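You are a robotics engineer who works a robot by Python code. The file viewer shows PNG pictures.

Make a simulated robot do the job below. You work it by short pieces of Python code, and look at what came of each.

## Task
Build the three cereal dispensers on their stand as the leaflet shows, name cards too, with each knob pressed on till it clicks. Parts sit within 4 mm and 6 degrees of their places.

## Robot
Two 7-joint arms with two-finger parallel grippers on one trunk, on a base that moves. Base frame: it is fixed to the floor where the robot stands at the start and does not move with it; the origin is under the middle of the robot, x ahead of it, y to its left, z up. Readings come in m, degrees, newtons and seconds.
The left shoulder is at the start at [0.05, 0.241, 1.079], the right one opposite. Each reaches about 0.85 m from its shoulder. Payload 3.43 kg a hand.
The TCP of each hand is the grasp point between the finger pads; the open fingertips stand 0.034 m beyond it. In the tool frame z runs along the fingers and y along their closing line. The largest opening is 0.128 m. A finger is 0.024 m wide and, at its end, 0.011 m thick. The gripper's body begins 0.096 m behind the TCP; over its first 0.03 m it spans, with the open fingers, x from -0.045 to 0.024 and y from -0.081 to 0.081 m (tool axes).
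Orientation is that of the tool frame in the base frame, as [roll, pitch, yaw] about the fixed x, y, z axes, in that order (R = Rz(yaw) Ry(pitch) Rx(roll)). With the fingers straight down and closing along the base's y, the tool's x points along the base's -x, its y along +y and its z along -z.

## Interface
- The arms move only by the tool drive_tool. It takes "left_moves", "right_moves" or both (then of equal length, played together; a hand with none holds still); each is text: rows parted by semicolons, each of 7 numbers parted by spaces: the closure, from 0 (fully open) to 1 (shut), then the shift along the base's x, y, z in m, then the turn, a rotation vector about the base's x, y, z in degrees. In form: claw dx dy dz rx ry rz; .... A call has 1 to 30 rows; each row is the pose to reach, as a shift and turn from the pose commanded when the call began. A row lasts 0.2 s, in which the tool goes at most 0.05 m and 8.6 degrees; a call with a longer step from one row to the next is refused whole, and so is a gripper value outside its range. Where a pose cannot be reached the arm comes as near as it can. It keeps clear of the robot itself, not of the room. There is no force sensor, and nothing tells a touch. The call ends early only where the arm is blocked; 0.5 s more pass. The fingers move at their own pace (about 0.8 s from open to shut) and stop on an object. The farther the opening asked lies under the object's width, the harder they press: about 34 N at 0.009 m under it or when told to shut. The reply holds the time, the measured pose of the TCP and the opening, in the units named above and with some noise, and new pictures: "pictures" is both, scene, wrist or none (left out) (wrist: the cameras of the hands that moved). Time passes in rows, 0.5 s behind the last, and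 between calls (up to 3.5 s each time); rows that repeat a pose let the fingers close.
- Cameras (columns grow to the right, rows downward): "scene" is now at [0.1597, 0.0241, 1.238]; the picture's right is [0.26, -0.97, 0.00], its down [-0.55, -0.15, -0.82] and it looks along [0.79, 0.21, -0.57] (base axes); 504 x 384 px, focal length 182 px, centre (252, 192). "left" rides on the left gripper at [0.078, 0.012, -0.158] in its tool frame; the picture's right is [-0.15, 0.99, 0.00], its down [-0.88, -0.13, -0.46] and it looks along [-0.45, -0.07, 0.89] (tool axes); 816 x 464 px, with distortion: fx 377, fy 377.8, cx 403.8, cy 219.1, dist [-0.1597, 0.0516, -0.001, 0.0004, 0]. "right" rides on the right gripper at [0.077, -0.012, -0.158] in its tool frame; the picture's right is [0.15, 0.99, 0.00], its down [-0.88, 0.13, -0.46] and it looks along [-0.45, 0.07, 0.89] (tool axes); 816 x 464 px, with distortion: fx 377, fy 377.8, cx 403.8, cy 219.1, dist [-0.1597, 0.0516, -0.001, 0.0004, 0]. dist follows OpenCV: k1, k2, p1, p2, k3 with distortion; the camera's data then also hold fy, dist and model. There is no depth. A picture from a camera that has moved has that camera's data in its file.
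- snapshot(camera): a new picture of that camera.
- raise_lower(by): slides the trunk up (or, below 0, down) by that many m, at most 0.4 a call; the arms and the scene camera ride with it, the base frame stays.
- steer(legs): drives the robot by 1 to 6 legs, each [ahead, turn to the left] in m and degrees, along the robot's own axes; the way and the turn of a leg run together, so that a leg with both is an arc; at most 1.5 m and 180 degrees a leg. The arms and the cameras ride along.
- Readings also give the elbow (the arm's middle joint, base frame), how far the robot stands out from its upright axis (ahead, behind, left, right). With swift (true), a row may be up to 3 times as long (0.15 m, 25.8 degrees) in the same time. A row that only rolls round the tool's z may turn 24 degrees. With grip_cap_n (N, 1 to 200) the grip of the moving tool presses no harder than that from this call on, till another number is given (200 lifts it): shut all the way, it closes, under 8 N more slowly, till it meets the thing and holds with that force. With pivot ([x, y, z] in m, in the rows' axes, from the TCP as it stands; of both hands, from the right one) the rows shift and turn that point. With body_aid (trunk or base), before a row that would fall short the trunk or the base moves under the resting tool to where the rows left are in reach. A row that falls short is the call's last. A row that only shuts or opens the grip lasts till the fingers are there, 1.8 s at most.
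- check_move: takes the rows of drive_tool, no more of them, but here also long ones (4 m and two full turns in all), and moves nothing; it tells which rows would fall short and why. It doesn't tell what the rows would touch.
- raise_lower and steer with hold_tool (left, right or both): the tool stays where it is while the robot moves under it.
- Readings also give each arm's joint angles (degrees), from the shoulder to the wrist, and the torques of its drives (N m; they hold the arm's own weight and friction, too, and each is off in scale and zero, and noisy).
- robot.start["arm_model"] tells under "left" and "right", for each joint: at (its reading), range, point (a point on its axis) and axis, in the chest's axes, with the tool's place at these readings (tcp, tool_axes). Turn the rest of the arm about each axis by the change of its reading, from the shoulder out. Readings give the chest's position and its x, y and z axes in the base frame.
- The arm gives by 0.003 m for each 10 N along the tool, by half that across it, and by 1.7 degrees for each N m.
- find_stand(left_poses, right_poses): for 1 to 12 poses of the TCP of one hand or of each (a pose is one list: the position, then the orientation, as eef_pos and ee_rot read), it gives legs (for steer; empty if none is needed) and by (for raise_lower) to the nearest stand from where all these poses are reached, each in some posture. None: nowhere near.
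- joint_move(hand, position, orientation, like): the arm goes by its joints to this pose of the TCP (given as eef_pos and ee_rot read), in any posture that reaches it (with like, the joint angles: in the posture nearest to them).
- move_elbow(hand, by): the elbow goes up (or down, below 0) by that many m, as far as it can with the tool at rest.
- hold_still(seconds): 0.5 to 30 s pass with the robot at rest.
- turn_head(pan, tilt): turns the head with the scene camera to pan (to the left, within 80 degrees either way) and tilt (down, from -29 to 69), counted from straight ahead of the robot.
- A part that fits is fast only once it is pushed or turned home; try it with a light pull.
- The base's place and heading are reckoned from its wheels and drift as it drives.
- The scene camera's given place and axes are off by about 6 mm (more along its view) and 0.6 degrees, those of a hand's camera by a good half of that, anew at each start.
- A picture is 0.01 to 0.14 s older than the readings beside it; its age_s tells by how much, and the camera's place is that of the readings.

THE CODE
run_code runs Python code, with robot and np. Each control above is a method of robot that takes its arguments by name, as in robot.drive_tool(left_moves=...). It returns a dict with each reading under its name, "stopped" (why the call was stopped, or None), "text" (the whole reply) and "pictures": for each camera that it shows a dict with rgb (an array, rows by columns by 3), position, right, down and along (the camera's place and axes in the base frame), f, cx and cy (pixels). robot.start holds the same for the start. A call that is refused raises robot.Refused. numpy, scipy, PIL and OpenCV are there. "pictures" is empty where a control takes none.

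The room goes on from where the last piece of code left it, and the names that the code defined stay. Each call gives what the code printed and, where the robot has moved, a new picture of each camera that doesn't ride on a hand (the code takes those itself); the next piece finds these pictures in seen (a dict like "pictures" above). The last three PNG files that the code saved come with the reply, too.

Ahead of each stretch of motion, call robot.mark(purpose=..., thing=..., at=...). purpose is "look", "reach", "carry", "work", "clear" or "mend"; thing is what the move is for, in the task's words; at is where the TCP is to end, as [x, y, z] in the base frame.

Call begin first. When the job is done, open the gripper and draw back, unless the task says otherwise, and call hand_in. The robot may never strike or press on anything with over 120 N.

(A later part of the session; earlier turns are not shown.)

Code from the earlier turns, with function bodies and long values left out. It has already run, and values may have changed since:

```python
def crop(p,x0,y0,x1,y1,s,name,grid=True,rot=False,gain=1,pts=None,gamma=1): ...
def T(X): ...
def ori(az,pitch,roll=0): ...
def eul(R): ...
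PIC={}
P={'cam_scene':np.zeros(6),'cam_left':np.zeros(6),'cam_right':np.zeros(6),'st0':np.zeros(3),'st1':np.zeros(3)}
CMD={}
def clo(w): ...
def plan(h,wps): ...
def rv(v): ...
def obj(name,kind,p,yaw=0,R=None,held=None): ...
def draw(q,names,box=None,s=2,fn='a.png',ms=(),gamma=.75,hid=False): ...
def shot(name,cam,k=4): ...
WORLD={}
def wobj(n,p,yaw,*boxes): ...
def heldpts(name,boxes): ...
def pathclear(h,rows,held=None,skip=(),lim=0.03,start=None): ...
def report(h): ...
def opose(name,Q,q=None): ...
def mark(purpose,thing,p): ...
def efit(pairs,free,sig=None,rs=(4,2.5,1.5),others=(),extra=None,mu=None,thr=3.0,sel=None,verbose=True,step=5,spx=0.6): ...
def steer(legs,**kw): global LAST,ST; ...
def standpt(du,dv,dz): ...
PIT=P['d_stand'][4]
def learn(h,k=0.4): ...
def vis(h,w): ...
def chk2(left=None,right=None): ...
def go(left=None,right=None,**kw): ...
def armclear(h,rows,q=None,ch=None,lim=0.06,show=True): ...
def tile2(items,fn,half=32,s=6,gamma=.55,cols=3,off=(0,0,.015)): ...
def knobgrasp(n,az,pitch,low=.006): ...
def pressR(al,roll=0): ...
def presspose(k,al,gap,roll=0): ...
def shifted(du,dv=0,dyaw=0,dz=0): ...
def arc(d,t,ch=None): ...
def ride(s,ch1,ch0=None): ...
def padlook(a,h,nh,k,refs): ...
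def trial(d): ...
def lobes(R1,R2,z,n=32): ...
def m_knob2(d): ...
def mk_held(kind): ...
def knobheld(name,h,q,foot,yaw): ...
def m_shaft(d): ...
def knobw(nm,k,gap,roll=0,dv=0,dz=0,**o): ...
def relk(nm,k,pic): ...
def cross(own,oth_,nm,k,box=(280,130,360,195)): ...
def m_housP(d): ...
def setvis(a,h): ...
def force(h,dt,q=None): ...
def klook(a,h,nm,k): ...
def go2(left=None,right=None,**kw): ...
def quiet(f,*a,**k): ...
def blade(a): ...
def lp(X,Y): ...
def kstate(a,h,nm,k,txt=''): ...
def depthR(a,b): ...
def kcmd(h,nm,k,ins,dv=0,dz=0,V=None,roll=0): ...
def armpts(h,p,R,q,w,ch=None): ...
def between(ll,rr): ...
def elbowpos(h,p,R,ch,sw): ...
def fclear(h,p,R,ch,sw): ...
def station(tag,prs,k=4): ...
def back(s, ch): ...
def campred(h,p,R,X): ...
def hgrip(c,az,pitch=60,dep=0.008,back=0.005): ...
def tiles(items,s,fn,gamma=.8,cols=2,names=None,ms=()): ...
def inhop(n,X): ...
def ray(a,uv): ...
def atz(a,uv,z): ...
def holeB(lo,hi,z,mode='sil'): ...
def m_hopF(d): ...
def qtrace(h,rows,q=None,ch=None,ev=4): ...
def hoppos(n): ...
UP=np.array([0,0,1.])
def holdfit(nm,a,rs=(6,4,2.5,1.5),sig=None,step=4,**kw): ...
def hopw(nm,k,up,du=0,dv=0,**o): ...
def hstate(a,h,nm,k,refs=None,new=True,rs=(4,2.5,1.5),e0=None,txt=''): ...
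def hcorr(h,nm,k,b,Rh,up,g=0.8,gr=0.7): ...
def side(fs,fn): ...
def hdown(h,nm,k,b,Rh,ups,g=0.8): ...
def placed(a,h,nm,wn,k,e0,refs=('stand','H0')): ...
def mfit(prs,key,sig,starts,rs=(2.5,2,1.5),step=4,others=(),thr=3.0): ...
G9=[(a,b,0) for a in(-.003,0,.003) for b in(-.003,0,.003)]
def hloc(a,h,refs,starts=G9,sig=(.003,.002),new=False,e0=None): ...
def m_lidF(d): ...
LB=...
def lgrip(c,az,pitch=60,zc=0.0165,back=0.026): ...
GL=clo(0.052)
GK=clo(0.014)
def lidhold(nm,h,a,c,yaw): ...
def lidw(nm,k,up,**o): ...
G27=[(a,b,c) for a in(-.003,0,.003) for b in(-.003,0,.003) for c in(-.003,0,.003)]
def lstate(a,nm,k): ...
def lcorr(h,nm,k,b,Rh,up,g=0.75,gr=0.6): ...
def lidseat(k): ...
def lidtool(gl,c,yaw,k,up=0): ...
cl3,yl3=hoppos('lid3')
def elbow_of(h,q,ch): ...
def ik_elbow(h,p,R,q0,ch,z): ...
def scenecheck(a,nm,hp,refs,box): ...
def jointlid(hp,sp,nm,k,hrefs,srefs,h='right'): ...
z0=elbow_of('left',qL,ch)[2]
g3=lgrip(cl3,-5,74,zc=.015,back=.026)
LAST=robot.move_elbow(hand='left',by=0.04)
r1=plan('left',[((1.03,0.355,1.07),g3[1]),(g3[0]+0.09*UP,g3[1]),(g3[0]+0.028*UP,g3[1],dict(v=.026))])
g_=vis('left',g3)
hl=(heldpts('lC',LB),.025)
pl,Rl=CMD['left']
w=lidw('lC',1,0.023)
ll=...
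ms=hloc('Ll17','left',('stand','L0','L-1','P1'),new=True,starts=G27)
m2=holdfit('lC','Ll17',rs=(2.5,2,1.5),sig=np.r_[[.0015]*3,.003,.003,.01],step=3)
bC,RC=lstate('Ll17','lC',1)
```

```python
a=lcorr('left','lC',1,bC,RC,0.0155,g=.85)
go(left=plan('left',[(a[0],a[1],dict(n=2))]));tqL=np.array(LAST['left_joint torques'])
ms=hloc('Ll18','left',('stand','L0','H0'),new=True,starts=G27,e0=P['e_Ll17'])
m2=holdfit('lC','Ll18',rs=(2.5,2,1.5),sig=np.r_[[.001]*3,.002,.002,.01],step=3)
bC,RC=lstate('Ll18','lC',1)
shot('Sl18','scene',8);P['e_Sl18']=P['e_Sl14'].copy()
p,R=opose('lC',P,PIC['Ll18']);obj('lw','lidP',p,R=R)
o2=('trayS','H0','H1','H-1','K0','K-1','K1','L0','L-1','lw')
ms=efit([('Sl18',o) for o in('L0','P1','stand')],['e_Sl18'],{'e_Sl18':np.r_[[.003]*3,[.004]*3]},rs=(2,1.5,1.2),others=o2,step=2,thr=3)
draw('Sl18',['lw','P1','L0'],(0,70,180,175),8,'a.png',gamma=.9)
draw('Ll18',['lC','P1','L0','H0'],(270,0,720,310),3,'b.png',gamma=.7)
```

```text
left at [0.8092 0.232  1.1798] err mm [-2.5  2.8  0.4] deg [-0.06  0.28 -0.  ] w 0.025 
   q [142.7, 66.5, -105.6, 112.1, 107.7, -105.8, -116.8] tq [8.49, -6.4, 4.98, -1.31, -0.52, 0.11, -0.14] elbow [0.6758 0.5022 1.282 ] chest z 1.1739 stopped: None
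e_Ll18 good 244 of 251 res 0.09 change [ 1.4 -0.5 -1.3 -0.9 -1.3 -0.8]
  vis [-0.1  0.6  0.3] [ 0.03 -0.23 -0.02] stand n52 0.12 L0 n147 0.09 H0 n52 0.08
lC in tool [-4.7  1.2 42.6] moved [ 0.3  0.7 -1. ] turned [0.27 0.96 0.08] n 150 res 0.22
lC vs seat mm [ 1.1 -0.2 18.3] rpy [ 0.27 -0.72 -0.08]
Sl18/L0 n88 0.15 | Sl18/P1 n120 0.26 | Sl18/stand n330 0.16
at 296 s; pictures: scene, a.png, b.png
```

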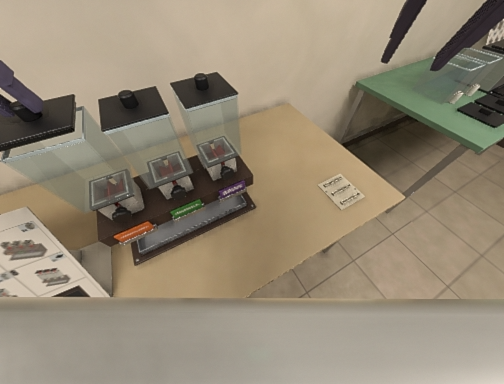

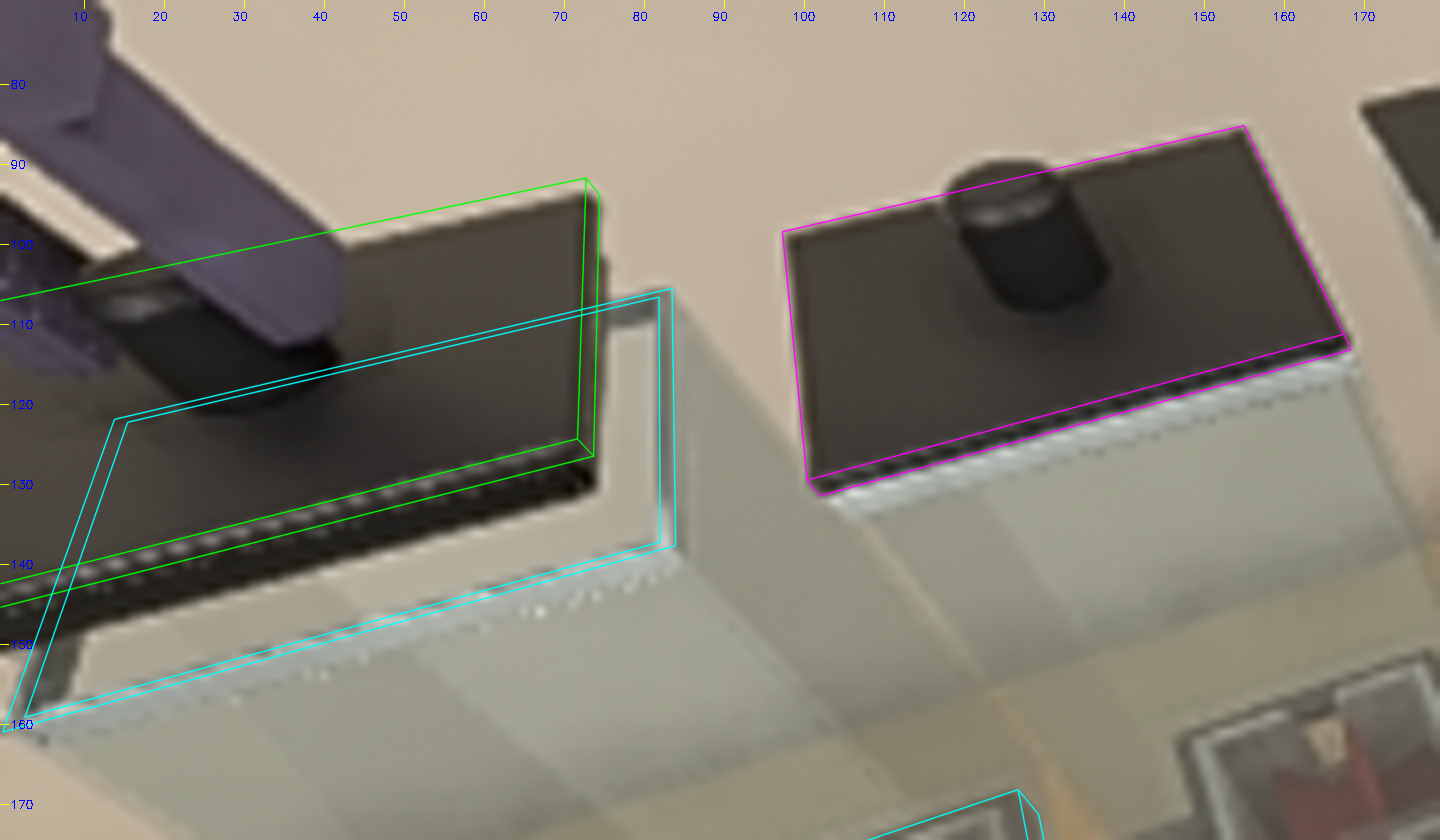

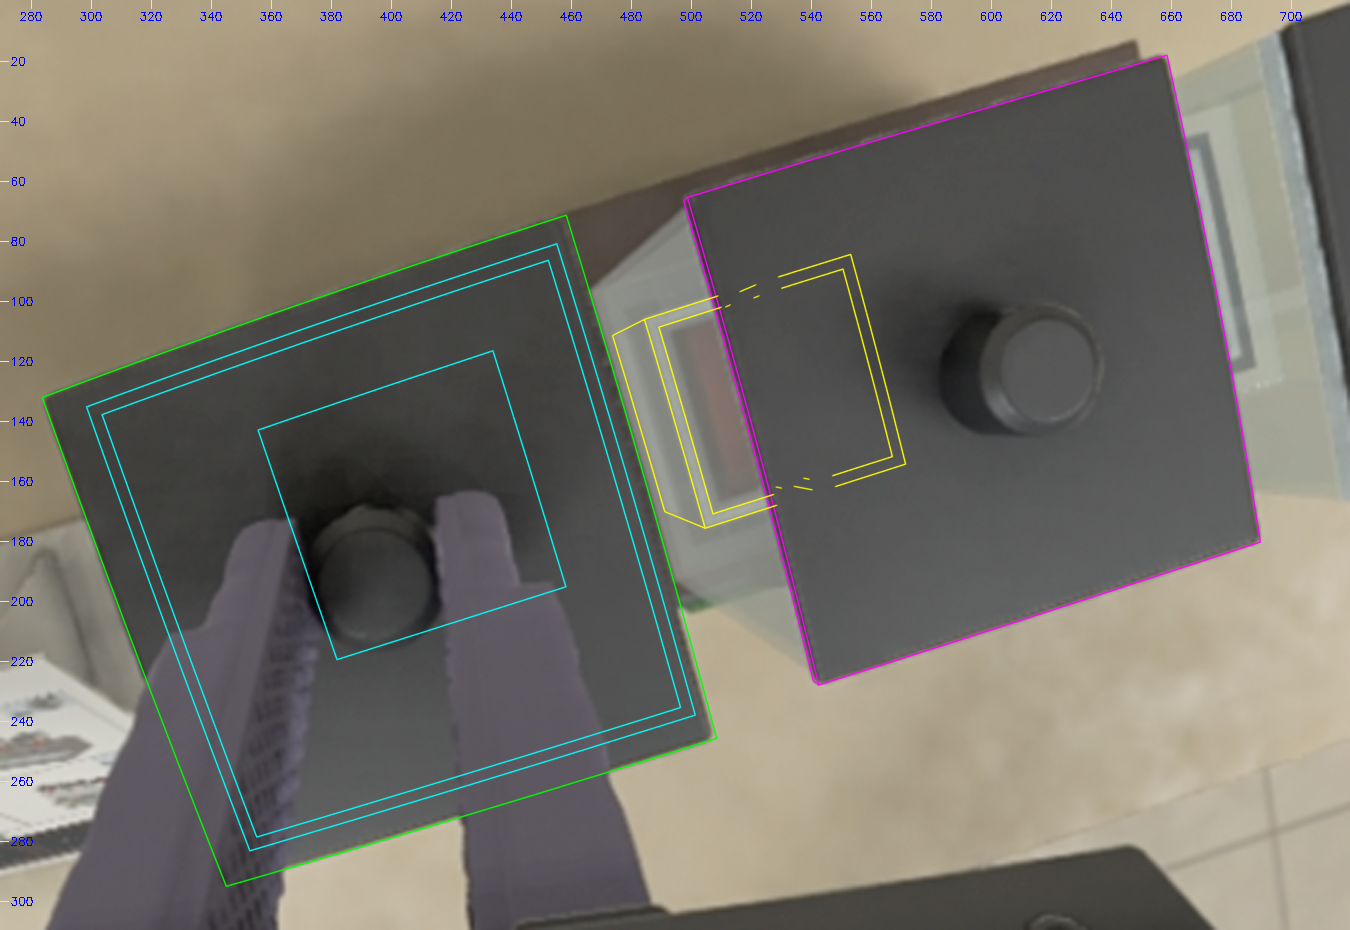

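```python
quiet(lidhold,'lC','left','Ll16',cl3,yl3);xa=P['x_lC'].copy();print(xa)
for tag in('pick','Ll17'):
    if tag=='Ll17': holdfit('lC','Ll17',rs=(2,1.5),sig=np.r_[[.0015]*3,.001,.001,.005],step=3)
    bC,RC=lstate('Ll18','lC',1)
    p,R=opose('lC',P,PIC['Ll18']);obj('lw','lidP',p,R=R)
draw('Sl18',['lw','P1','L0'],(0,70,180,175),8,'a.png',gamma=.9)
draw('Ll18',['lC'],(270,55,530,305),3.8,'b.png',gamma=.7)
```

```text
[-0.0044  0.0003  0.044  -3.0738  0.2704 -0.4256]
lC vs seat mm [ 1.9  0.6 17.1] rpy [0.13 0.26 0.08]
lC in tool [-5.   0.5 43.8] moved [-0.7  0.2 -0.2] turned [-0.02 -0.05  0.03] n 139 res 0.14
lC vs seat mm [ 1.2  0.5 17.1] rpy [0.13 0.31 0.05]
at 296 s; pictures: a.png, b.png
```

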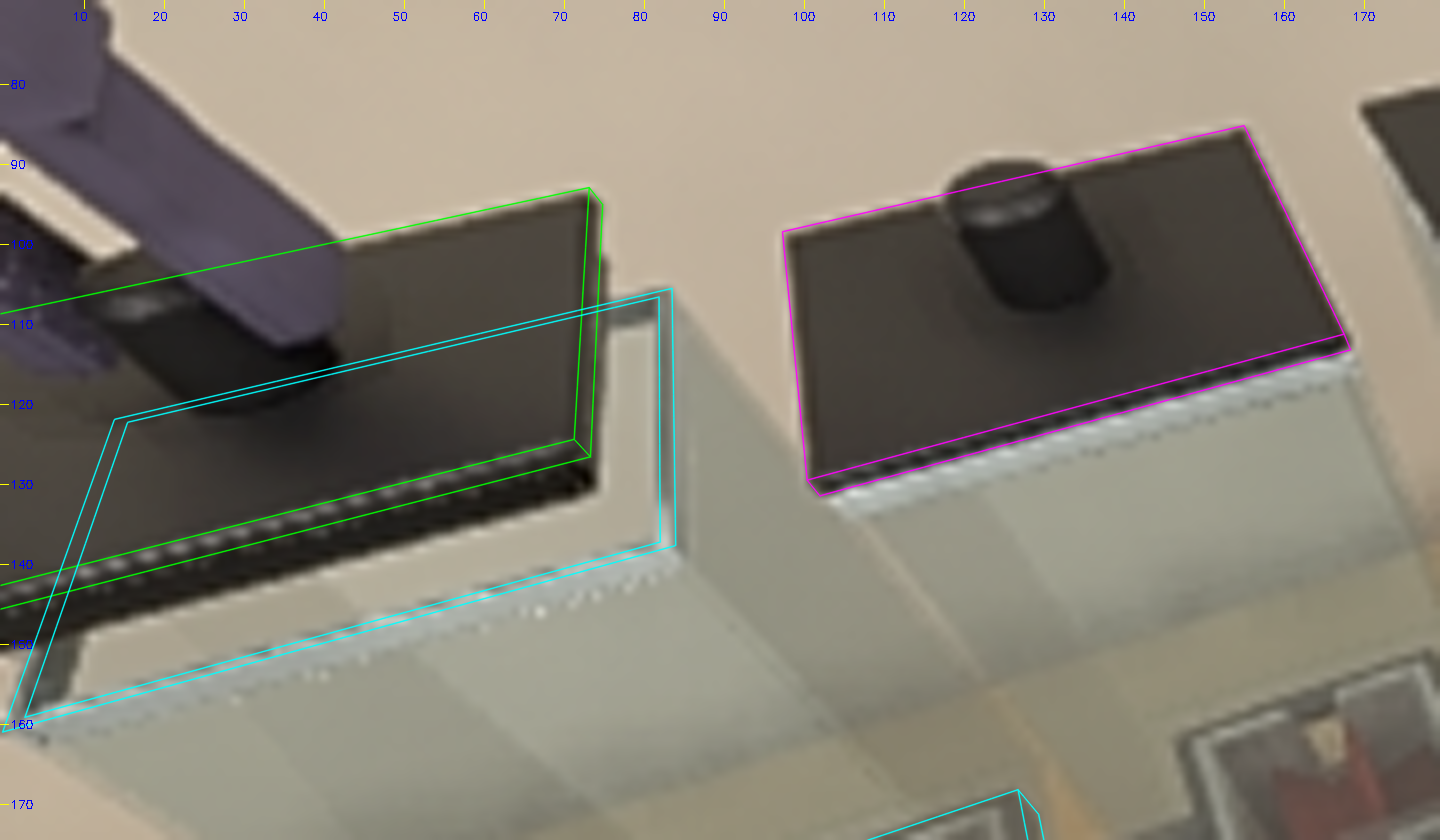

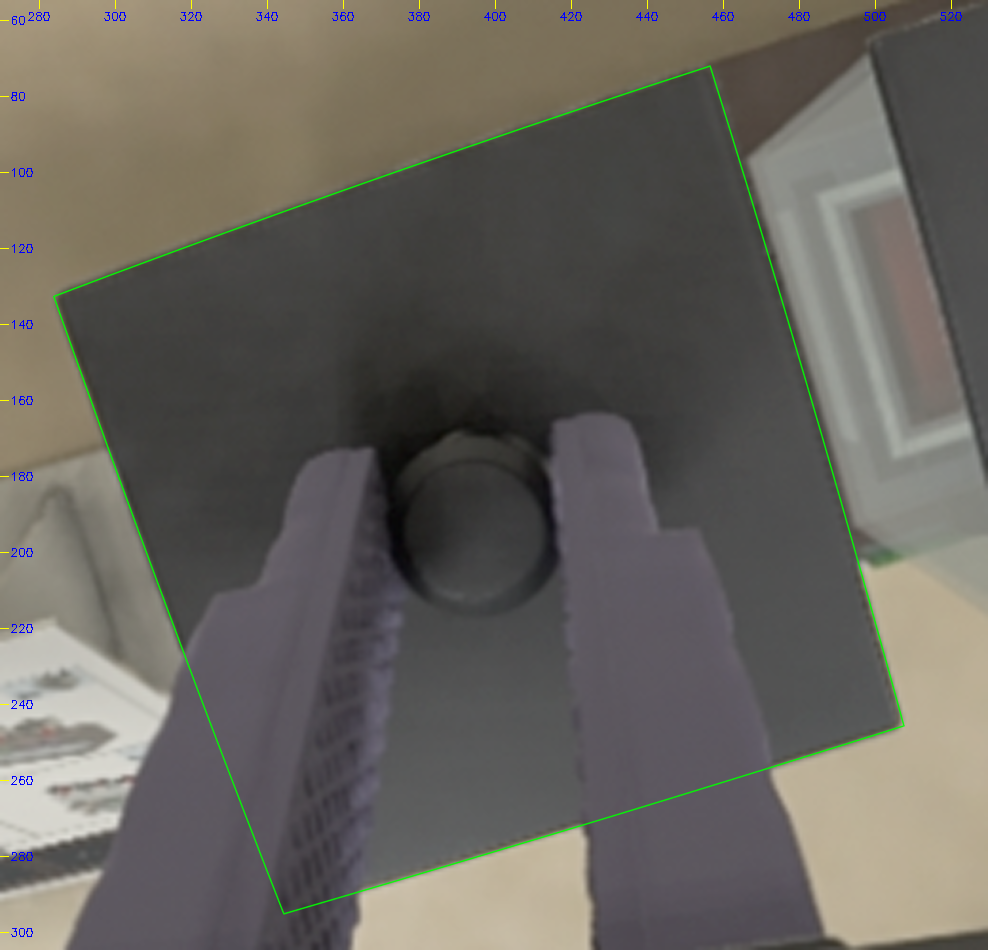

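```python
bb=bC+[0.0004,0.0002,0]
go2(left=[lcorr('left','lC',1,bb,RC,u,g=.85,gr=.5) for u in(0.0135,0.0095,0.006)])
ms=hloc('Ll19','left',('stand','L0','H0'),new=True,starts=G9,e0=P['e_Ll18'])
bC,RC=lstate('Ll19','lC',1);print(force('left',np.array(LAST['left_joint torques'])-tqL))
shot('Sl19','scene',8);P['e_Sl19']=P['e_Sl18'].copy();p,R=opose('lC',P,PIC['Ll19']);obj('lw','lidP',p,R=R)
draw('Sl19',['lw','P1','L0'],(0,70,180,175),8,'a.png',gamma=.9)
draw('Ll19',['lC'],(270,55,530,305),2.8,'b.png',gamma=.7)
```

```text
left at [0.8089 0.2318 1.1694] err mm [-1.4  3.   1.2] deg [-0.2   0.31  0.06] w 0.025 
   q [143.5, 67.5, -107.9, 114.1, 107.2, -104.0, -116.4] tq [8.65, -5.91, 4.51, -1.4, -0.43, -0.06, -0.15] elbow [0.6759 0.5045 1.2815] chest z 1.1742 stopped: None
e_Ll19 good 229 of 238 res 0.10 change [ 0.2  0.6  1.  -1.2 -1.4  1.1]
  vis [-1.   1.  -0.5] [ 0.12 -0.18 -0.09] stand n24 0.20 L0 n153 0.09 H0 n61 0.10
lC vs seat mm [0.1 0.5 6.1] rpy [0.01 0.24 0.01]
[-0.4  0.8 -0.3]
at 297 s; pictures: scene, a.png, b.png
```

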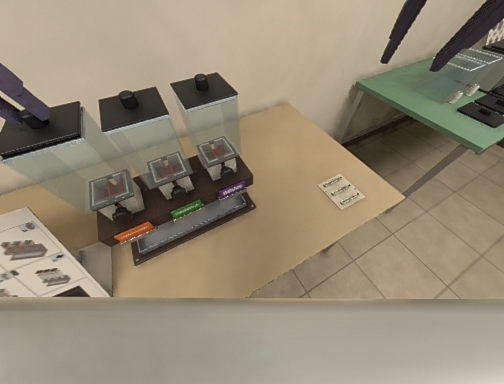

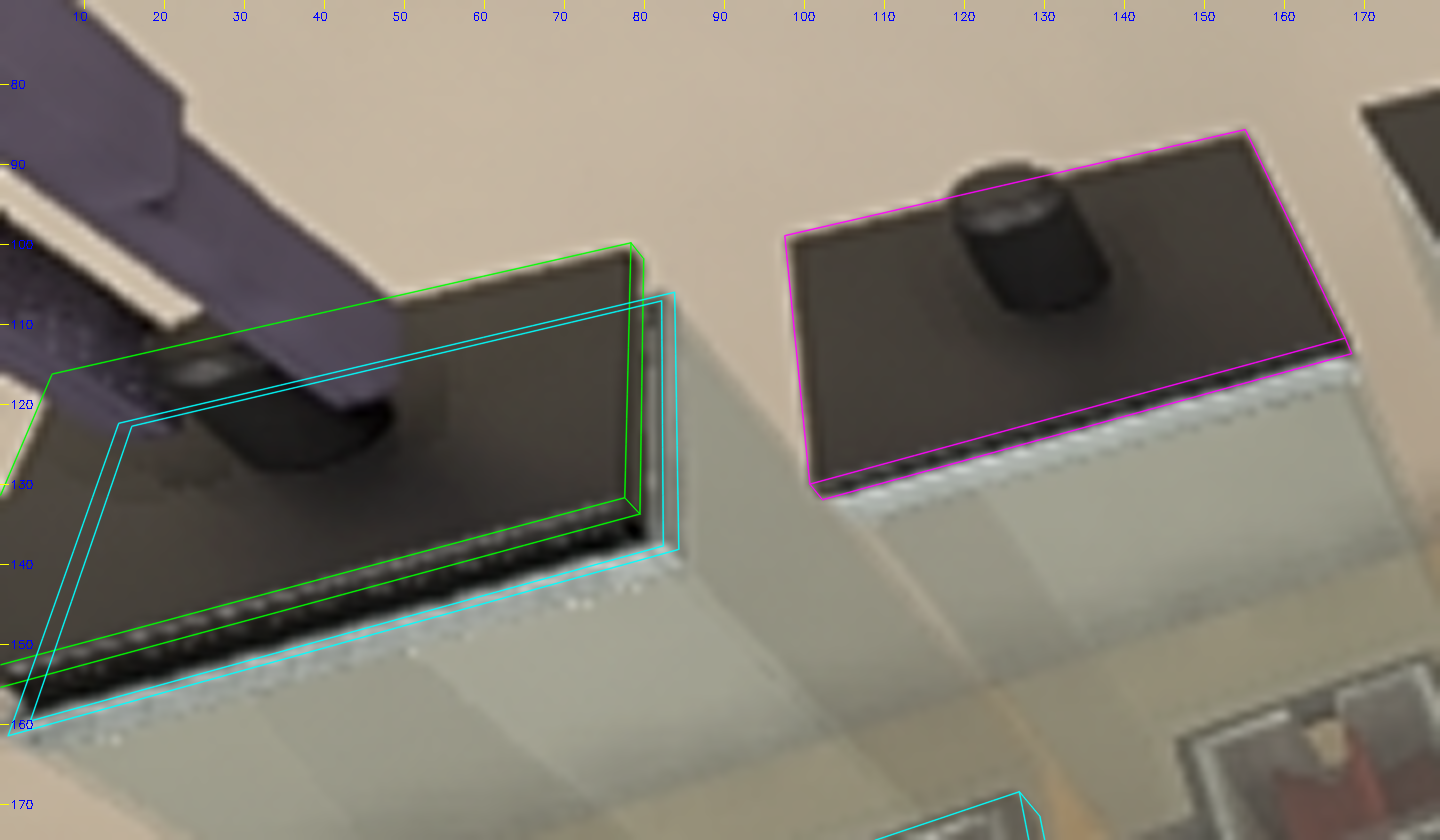

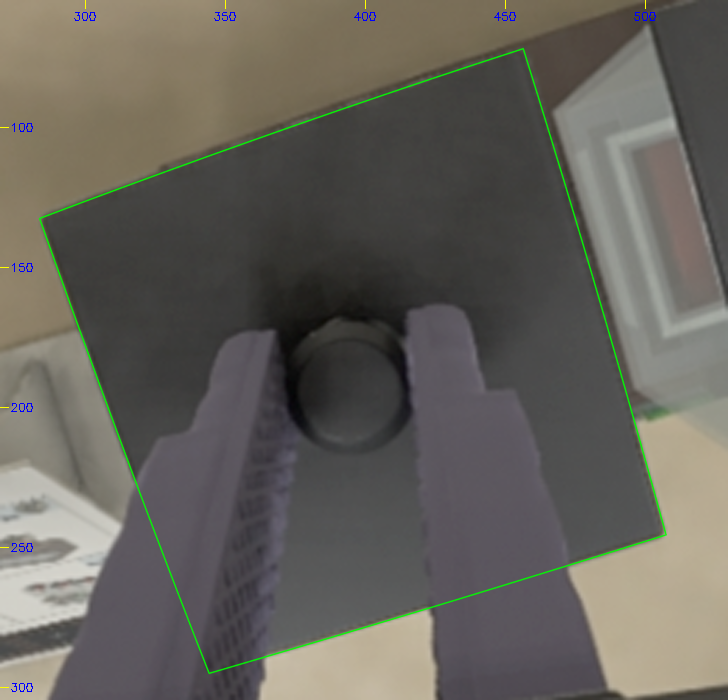

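```python
go2(left=[lcorr('left','lC',1,bC,RC,u,g=.6,gr=.4) for u in(0.0025,-0.001)])
ms=hloc('Ll20','left',('stand','L0','H0'),new=True,starts=G9,e0=P['e_Ll19'])
bC,RC=lstate('Ll20','lC',1);print(force('left',np.array(LAST['left_joint torques'])-tqL))
shot('Sl20','scene',8);crop(PIC['Sl20'],0,70,180,175,8,'a.png',gamma=.9)
```

```text
left at [0.8075 0.2308 1.163 ] err mm [-2.7  2.4  1.8] deg [-0.27 -0.21 -0.03] w 0.025 
   q [143.2, 68.4, -107.9, 115.7, 106.5, -103.4, -115.6] tq [8.04, -5.81, 4.67, -1.73, -0.28, -0.01, -0.19] elbow [0.6748 0.5073 1.2755] chest z 1.1741 stopped: None
e_Ll20 good 202 of 234 res 0.18 change [-1.   1.  -0.2 -0.1  1.3 -0.5]
  vis [-1.6  2.  -0. ] [ 0.06 -0.16 -0.05] stand n13 0.14 L0 n156 0.21 H0 n65 0.10
lC vs seat mm [-1.5  0.4  0.1] rpy [-0.13 -0.36 -0.04]
[-0.5  0.4 -1. ]
at 298 s; pictures: scene, a.png
```

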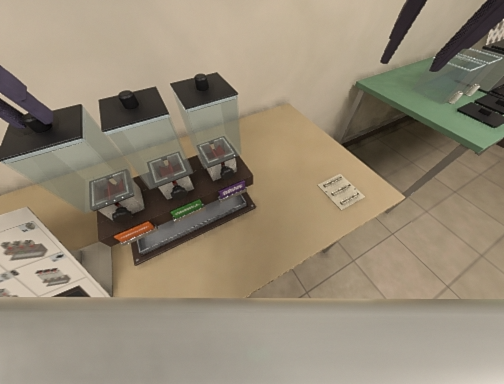

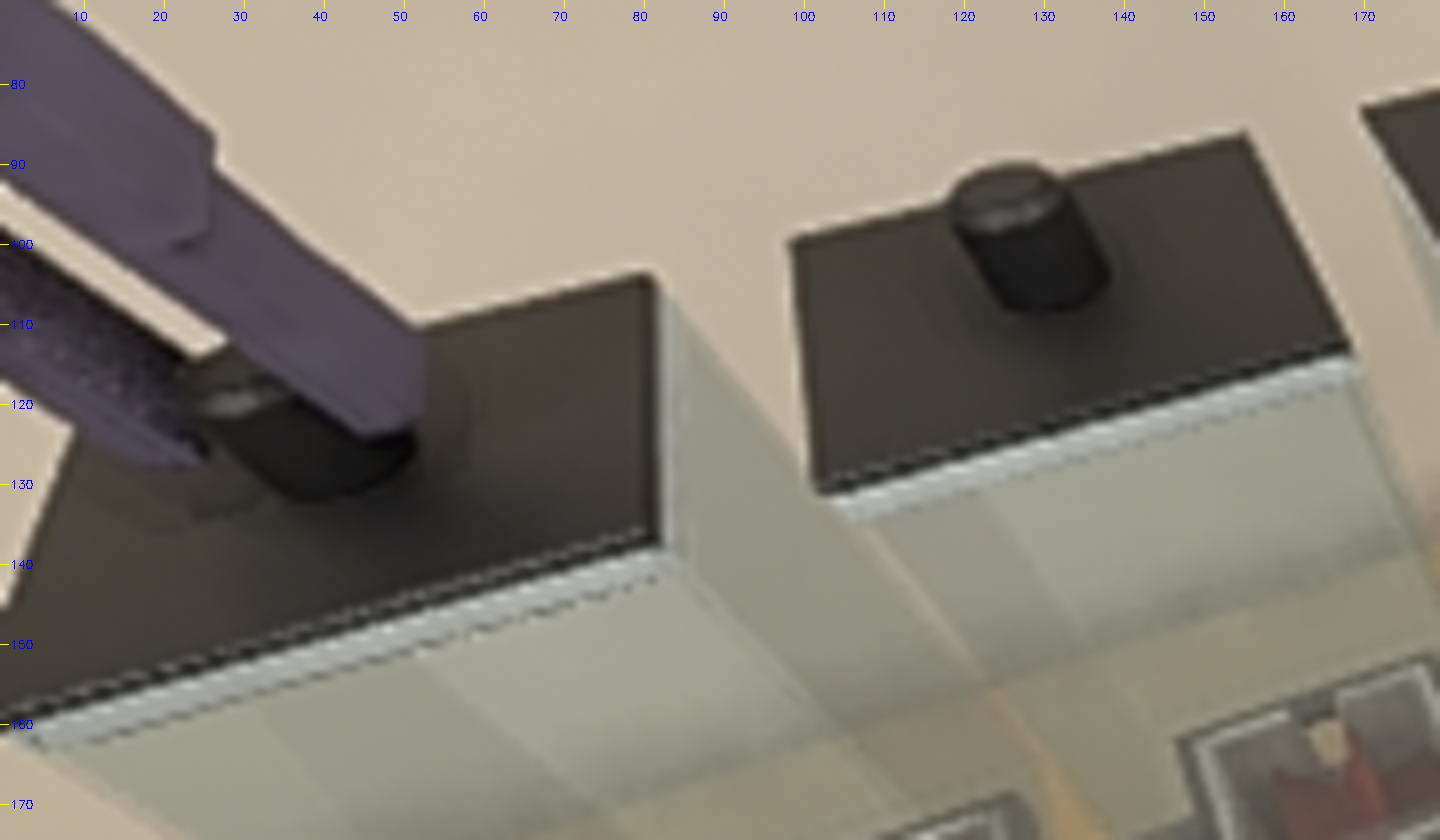

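```python
pl,Rl=CMD['left']
mark('clear','lid',(0.60,0.33,1.22))
go2(left=[(pl,Rl,GL)])
ms=hloc('Ll21','left',('stand','L0','H0'),new=True,starts=G9,e0=P['e_Ll20'])
p,R=opose('lC',P,PIC['Ll21']);obj('L1','lidP',p,eul(R)[2])
ms=efit([('Ll21','L1')],['x_L1'],{'x_L1':np.r_[[.002]*3,.002,.002,.02]},rs=(3,2,1.5),step=3)
print('vs nominal',np.round(1000*(P['x_L1'][:3]-standpt(0,PIT,0)),1),'vs hopper',np.round(1000*(P['x_L1'][:3]-P['x_P1'][:3]),1))
wobj('L1',P['x_L1'][:3],0,*LB)
for e_,R_ in(((0.66,0.33,1.22),ori(-30,62)),((0.70,0.36,1.22),ori(-25,64)),((0.68,0.30,1.22),ori(-30,60))):
    ll=plan('left',[(pl+[-0.008,0.002,0.035],Rl,dict(v=.02)),(pl+[-0.03,0.02,0.06],Rl),(e_,R_,dict(g=clo(.09)))])
    print(len(ll),campred('left',e_,R_,[[.75,.231,.92],[.75,-.04,.92],[.814,.231,1.12],[.814,-.04,1.12]]));pathclear('left',ll,lim=.05);armclear('left',ll);print(chk2(left=ll))
```

```text
left at [0.8062 0.2309 1.1625] err mm [-3.9  2.5  1.4] deg [-0.32 -0.12 -0.01] w 0.0518 
   q [143.1, 68.5, -107.9, 115.8, 106.4, -103.3, -115.6] tq [8.2, -5.84, 4.71, -1.08, -0.39, 0.08, -0.19] elbow [0.6748 0.5073 1.2755] chest z 1.1741 stopped: None
e_Ll21 good 201 of 231 res 0.21 change [-0.3 -1.4  0.2  0.1 -0.3  0.5]
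  vis [-0.2  1.9 -0.5] [ 0.07 -0.17 -0.08] stand n9 0.11 L0 n157 0.25 H0 n65 0.13
Ll21/L1 n149 0.16
x_L1 [0.8131 0.2291 1.1197] rpy [ 0.03 -0.09 -0.32] sd [0.1 0.1 0.2 1.9 1.9 1.5]
vs nominal [ -1.4  -2.  237.9] vs hopper [-0.9 -0.7  6.1]
7 (array([[ 433.,  118.],
       [ 590.,    1.],
       [ 386.,  -10.],
       [ 653., -216.]]), array([0.646, 0.319, 1.4  ]))
clear: fing-L1 10mm@0, fing-P1 20mm@0, fing-L0 43mm@0, fing-P0 47mm@0
arm left ikerr 38.0 end q [ 170.   89.  -94.  135.  128. -115. -124.] elbow [0.617 0.577 1.2  ] | 
left hand would fall short: row 6, 7 (row 6: joint 1, 6 at its end (1 is at the shoulder); short by 0.036 m and 6.0 degrees; another posture of the arm reaches the last pose; with body_aid the robot looks for a place from which the rows are in reach)
False
6 (array([[ 478.,  124.],
       [ 644.,   20.],
       [ 466.,   -1.],
       [ 785., -218.]]), array([0.693, 0.345, 1.4  ]))
clear: fing-L1 10mm@0, fing-P1 21mm@0, fing-L0 44mm@0, fing-P0 48mm@0
arm left ikerr 26.9 end q [  73.  104.   -9.  127.  123. -115. -140.] elbow [0.551 0.604 1.214] | 
left hand would fall short: row 5, 6 (row 5: joint 1, 6 at its end (1 is at the shoulder); short by 0.038 m and 5.0 degrees; another posture of the arm reaches the last pose; with body_aid the robot looks for a place from which the rows are in reach)
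False
6 (array([[ 426.,  153.],
       [ 582.,   34.],
       [ 373.,   37.],
       [ 627., -146.]]), array([0.661, 0.292, 1.4  ]))
clear: fing-L1 10mm@0, fing-P1 21mm@0, fing-L0 44mm@0, fing-P0 48mm@0
arm left ikerr 6.8 end q [ 170.   86.  -98.  134.  125. -115. -125.] elbow [0.62  0.573 1.217] | 
left hand would fall short: row 6 (row 6: joint 1, 6 at its end (1 is at the shoulder); short by 0.021 m and 4.0 degrees; another posture of the arm reaches the last pose; with body_aid the robot looks for a place from which the rows are in reach)
False
at 298 s; pictures: scene
```

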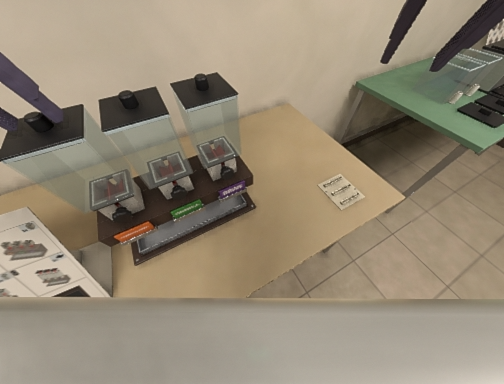

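```python
ll=plan('left',[(pl+[-0.005,0.002,0.035],Rl,dict(v=.02)),(pl+[-0.008,0.01,0.07],ori(-14,66))])
pathclear('left',ll,lim=.05);armclear('left',ll)
chE=arc(-0.17,0);mark('clear','lid',ride(ll[-1][:2],chE)[0])
go(left=ll)
steer([[-0.17,0]])
oth=('trayS','H0','H1','H-1','K0','K-1','K1','L0','L-1','L1')
station('z',[('Sz','stand'),('Sz','L0'),('Sz','L1'),('Lz','stand'),('Lz','L1'),('Lz','trayS')],k=8)
report('left');report('right')
draw('Lz',[],(200,0,760,330),2.5,'a.png',gamma=.8);draw('Sz',[],(60,60,330,270),5,'b.png',gamma=.85)
```

```text
clear: fing-L1 11mm@0, fing-P1 21mm@0, fing-L0 44mm@0, fing-P0 48mm@0
arm left ikerr 0.0 end q [ 150.   67. -103.  113.  107. -108. -121.] elbow [0.662 0.515 1.293] | 
left at [0.7985 0.2398 1.2331] err mm [-3.6  1.4  2. ] deg [-0.28 -0.15 -0.08] w 0.0518 
   q [148.5, 67.7, -100.7, 113.6, 106.9, -108.7, -120.3] tq [6.82, -7.11, 3.71, -1.65, -0.54, 0.15, -0.11] elbow [0.668  0.5135 1.288 ] chest z 1.1741 stopped: None
base [0.1583 0.2012 1.1751] [ -0.002   -0.0241 -28.9555] None [0.472, 0.28, 0.586, 0.493] 301.1
Sz/stand n121 0.15 | Sz/L0 n27 0.24 | Sz/L1 n27 0.22 | Lz/stand n198 0.17 | Lz/L1 n38 0.07 | Lz/trayS n94 0.44
st9 [-0.0054  0.0088  0.0071] sd [1.  1.  1.8]
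[('e_Lz', array([-0.1, -1. , -1.2, -0.1, -3.2, -1.3])), ('e_Sz', array([ 0.1,  0.9, -0.6,  0.5, -1. ,  0.9]))]
[0.1539 0.2032 1.1751] [ -0.002   -0.0241 -28.8727]
left at [0.6497 0.3219 1.2319] err mm [-3.6  1.4  2. ] deg [-0.28 -0.14 -0.08] w 0.0518 
   q [148.5, 67.6, -100.7, 113.5, 106.9, -108.7, -120.2] tq [7.18, -6.94, 3.9, -1.6, -0.49, 0.12, -0.15] elbow [0.5219 0.592  1.2894] chest z 1.1751 stopped: None
right at [ 0.4263 -0.1895  1.2172] err mm [ 0.8  1.  -0.9] deg [-0.44 -0.26 -0.22] w 0.0516 
   q [138.4, 41.5, -96.9, 117.3, 95.8, -103.0, -83.9] tq [7.42, -1.63, 4.12, -3.54, -0.68, 0.0, 0.2] elbow [ 0.1378 -0.282   1.3567] chest z 1.1751 stopped: None
at 301 s; pictures: scene, a.png, b.png
```

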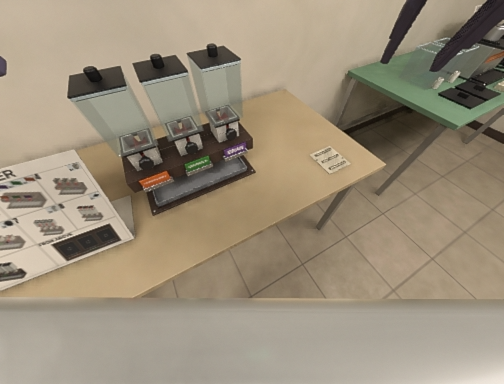

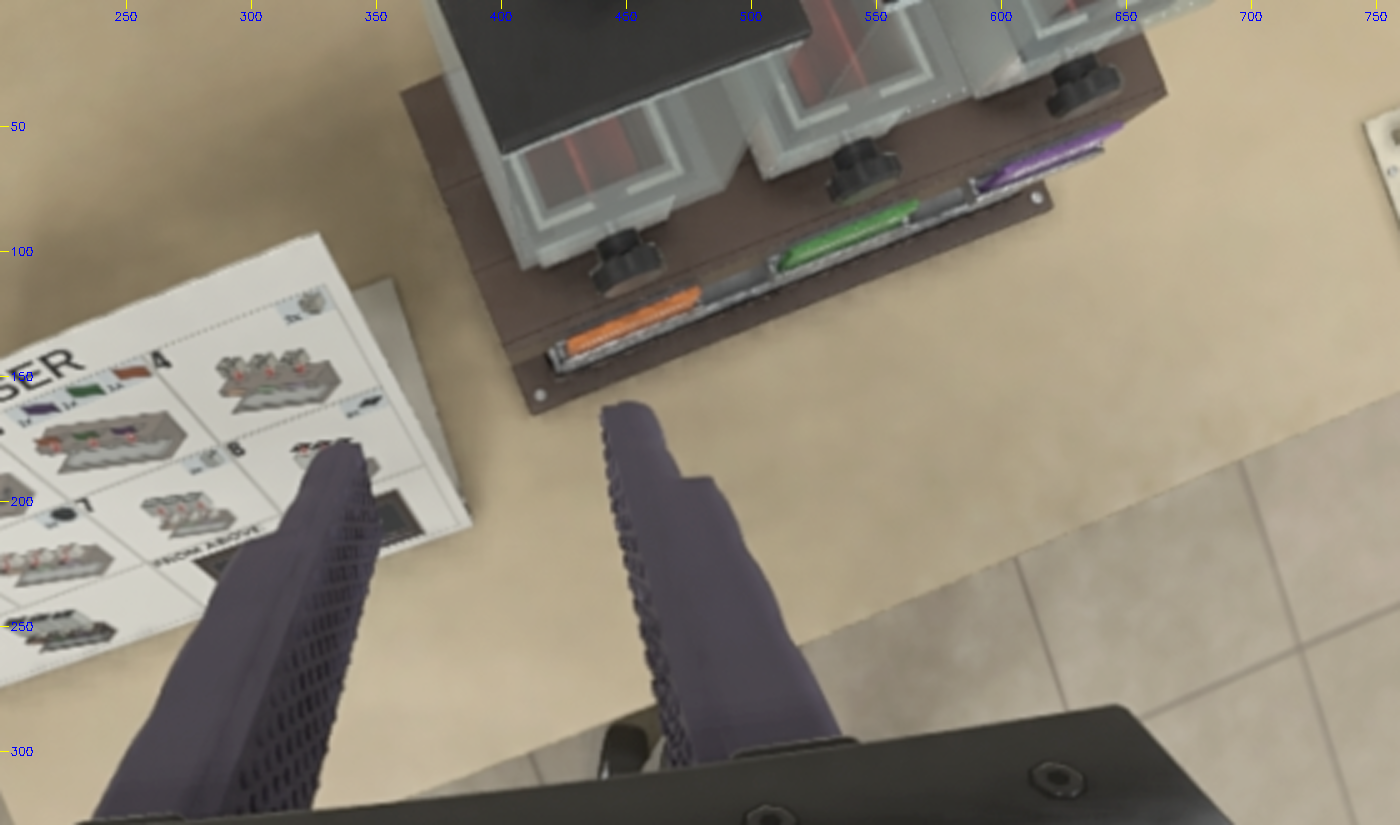

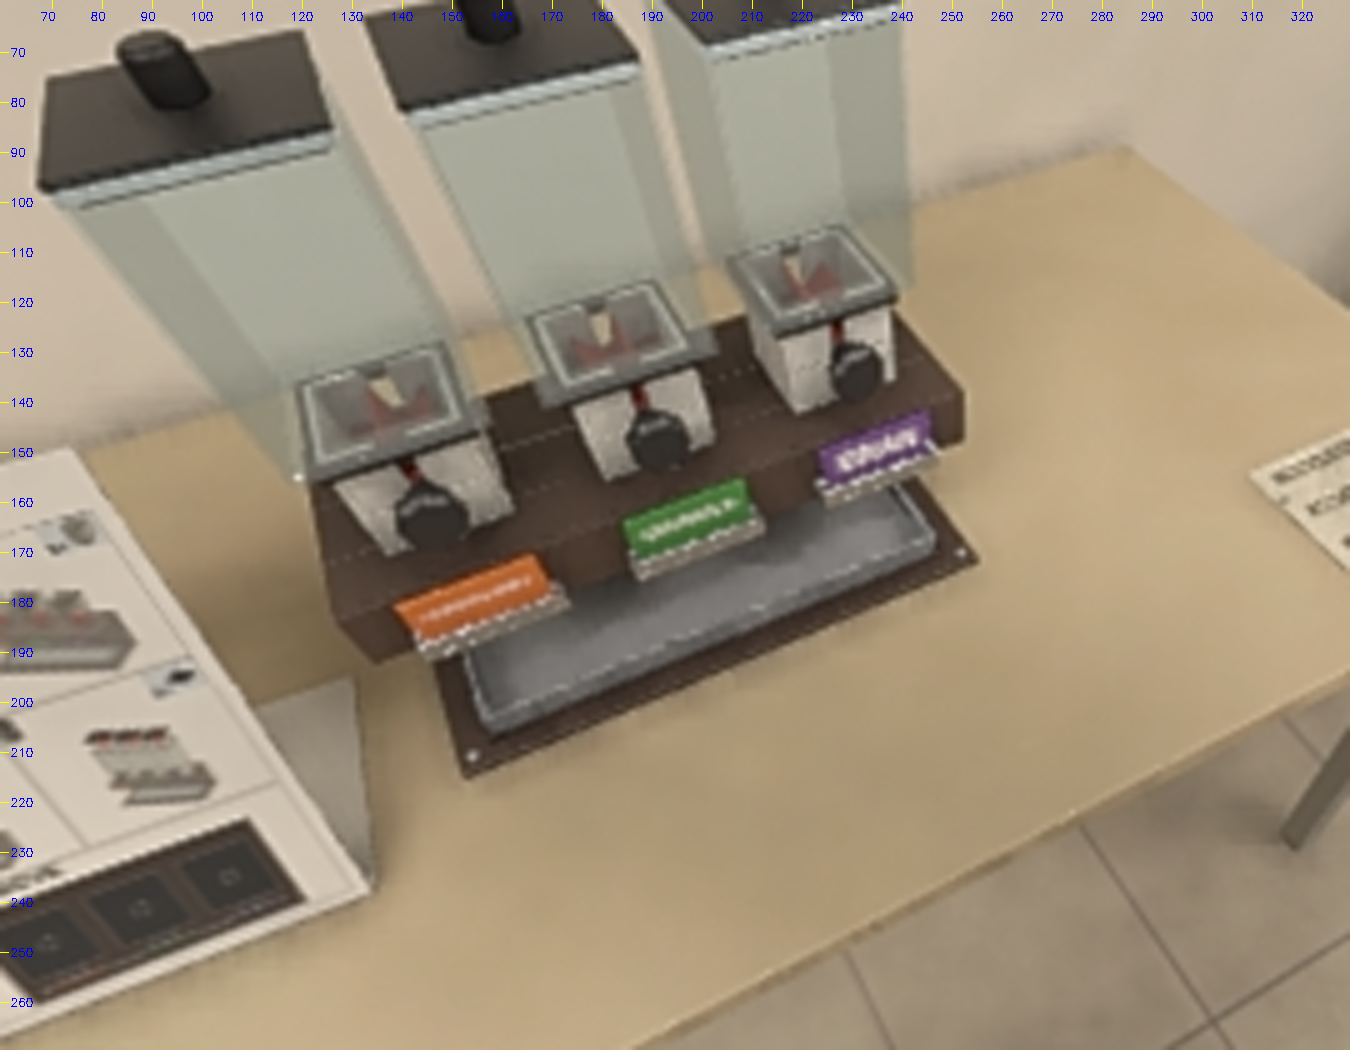

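```python
ms=hloc('Lz','left',('stand','L1'),starts=[(0,0,0)],e0=P['e_Lz'])
draw('Lz',['K1','K0','K-1'],(420,10,670,135),5.5,'a.png',gamma=.7)
for n,k_ in(('K1',1),('K0',0),('K-1',-1)):
    x0=P['x_'+n].copy()
    m=efit([('Lz',n)],['x_'+n],{'x_'+n:np.r_[.003,.0007,.0004,.002,.002,.002]},rs=(3,2,1.5),others=('P1','P0','P-1'),step=2,verbose=False)
    print(n,'before',np.round(1000*(x0[:3]-standpt(0,k_*PIT,0)),1),'now',np.round(1000*(P['x_'+n][:3]-standpt(0,k_*PIT,0)),1),len(m[0]['ii']));P['x_'+n]=x0
for pre in('H','P','L'):
    for k_ in(1,0,-1):
        x=P['x_%s%d'%(pre,k_)];print(pre,k_,np.round(1000*(x[:3]-standpt(0,k_*PIT,0)),1),np.round(eul(rv(x[3:])),1))
draw('Sz',['L1','L0','L-1','P1','P0','P-1','trayS'],(55,35,265,225),5.5,'b.png',gamma=.85)
print(LAST['left_grip_width'],LAST['right_grip_width'])
```

```text
e_Lz good 245 of 294 res 0.15 change [ 0.1 -0.1 -0.2 -0.6 -0.1 -0.4]
  vis [1.2 0.1 1.4] [ 0.19 -0.04  0.09] stand n246 0.17 L1 n48 0.08
K1 before [-46.   -1.3  38.2] now [-47.1  -1.8  38.2] 48
K0 before [-47.5  -0.2  39.6] now [-48.5  -0.2  39.6] 45
K-1 before [-46.8   1.3  39.1] now [-47.3   1.5  39. ] 47
H 1 [-1.1 -0.6 75.8] [ 0.1 -0.   0.1]
H 0 [-0.9 -0.3 75.5] [-0.  -0.1  0.1]
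H -1 [-1.   0.9 75.5] [0. 0. 0.]
P 1 [ -0.5  -1.3 231.8] [ 0.  -0.  -0.1]
P 0 [ -1.1  -0.4 231.4] [ 0.2 -0.2 -0.1]
P -1 [ -1.9   1.2 232.1] [ 0.  -0.2  0.2]
L 1 [ -1.4  -2.  237.9] [ 0.  -0.1 -0.3]
L 0 [ -1.    0.5 237.7] [-0.  -0.4 -0.2]
L -1 [ -1.5   1.7 235.8] [ 0.  -0.   0.3]
0.0518 0.0516
at 301 s; pictures: a.png, b.png
```

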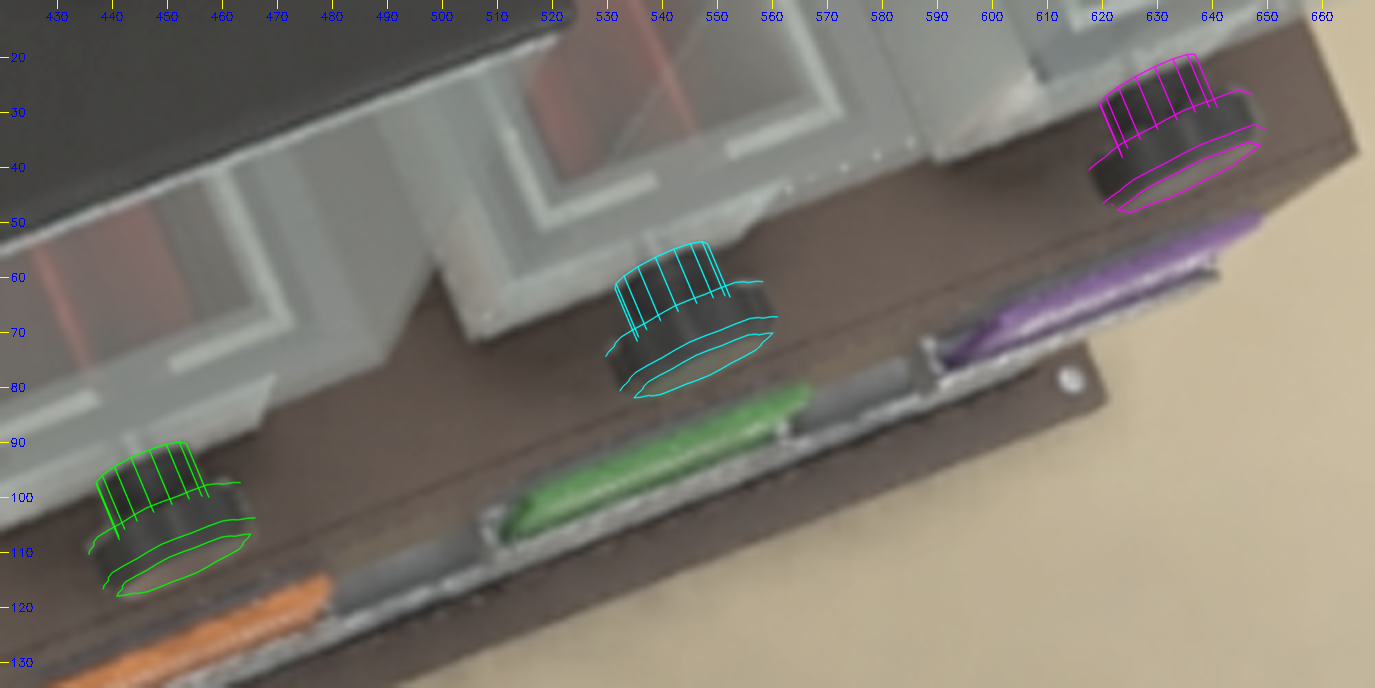

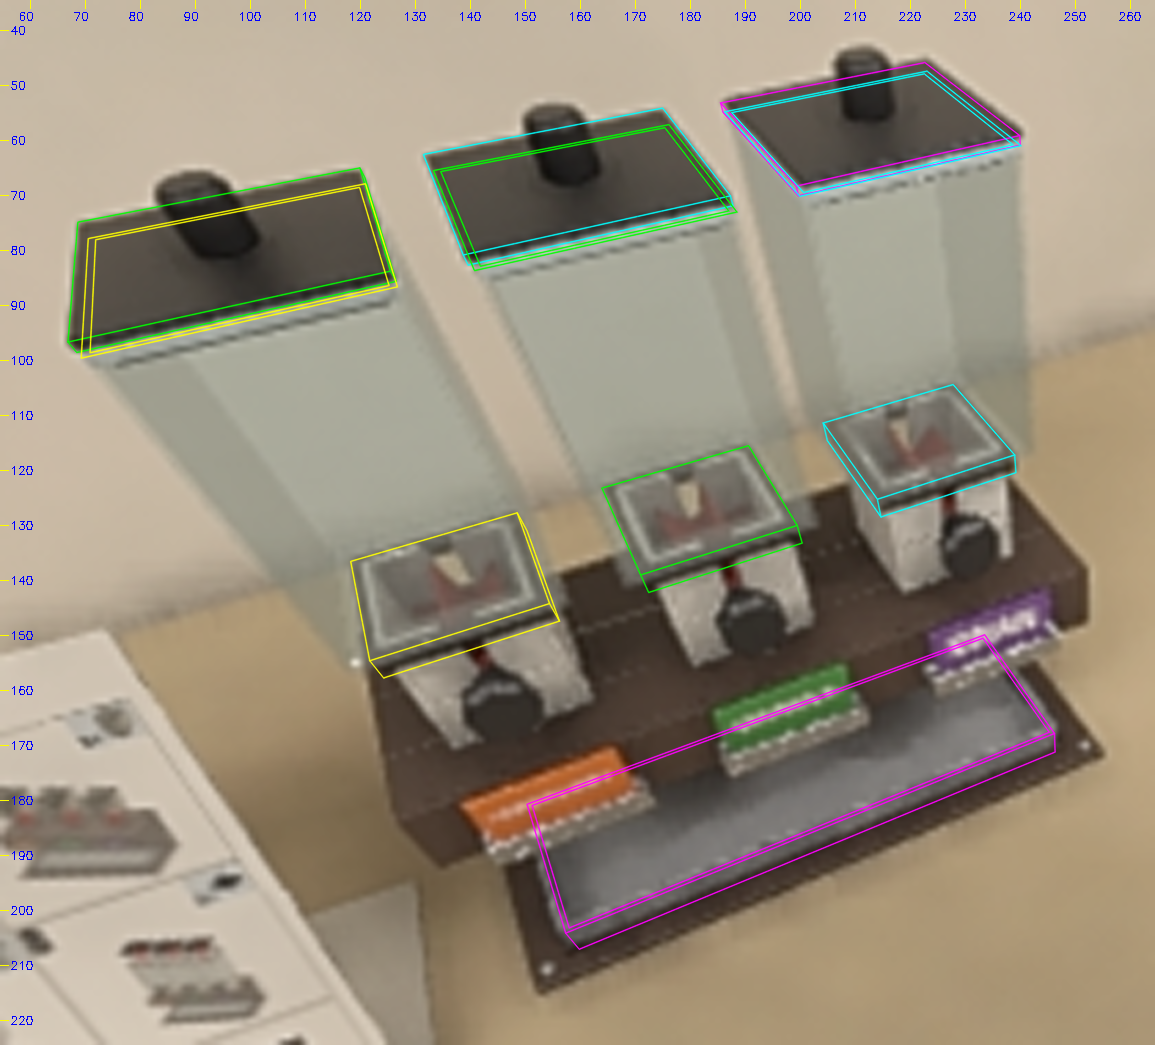

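```python
mark('clear','cereal dispensers',CMD['left'][0])
go2(left=[(*CMD['left'],0.)],right=[(*CMD['right'],0.)])
```

```text
left at [0.6497 0.3219 1.2317] err mm [-3.6  1.3  1.8] deg [-0.26 -0.12 -0.08] w 0.1281 
   q [148.4, 67.6, -100.7, 113.5, 106.9, -108.7, -120.2] tq [7.03, -6.98, 3.93, -1.68, -0.49, 0.16, -0.17] elbow [0.5263 0.593  1.2878] chest z 1.1751 stopped: None
right at [ 0.4261 -0.1894  1.217 ] err mm [ 0.6  1.1 -1.1] deg [-0.43 -0.23 -0.22] w 0.1281 
   q [138.4, 41.5, -96.9, 117.3, 95.8, -103.0, -83.9] tq [7.42, -1.34, 4.02, -3.79, -0.64, -0.05, 0.22] elbow [ 0.1378 -0.282   1.3567] chest z 1.1751 stopped: None
at 302 s; pictures: scene
```

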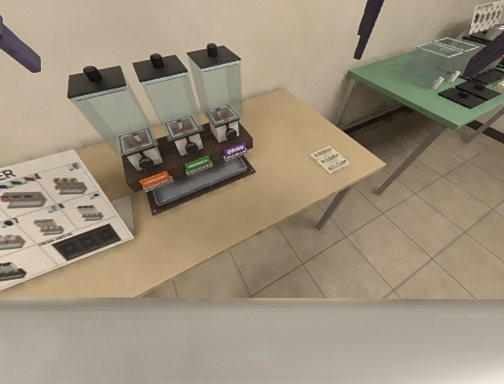

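Request:
hand_in()

```text
Handed in.
```

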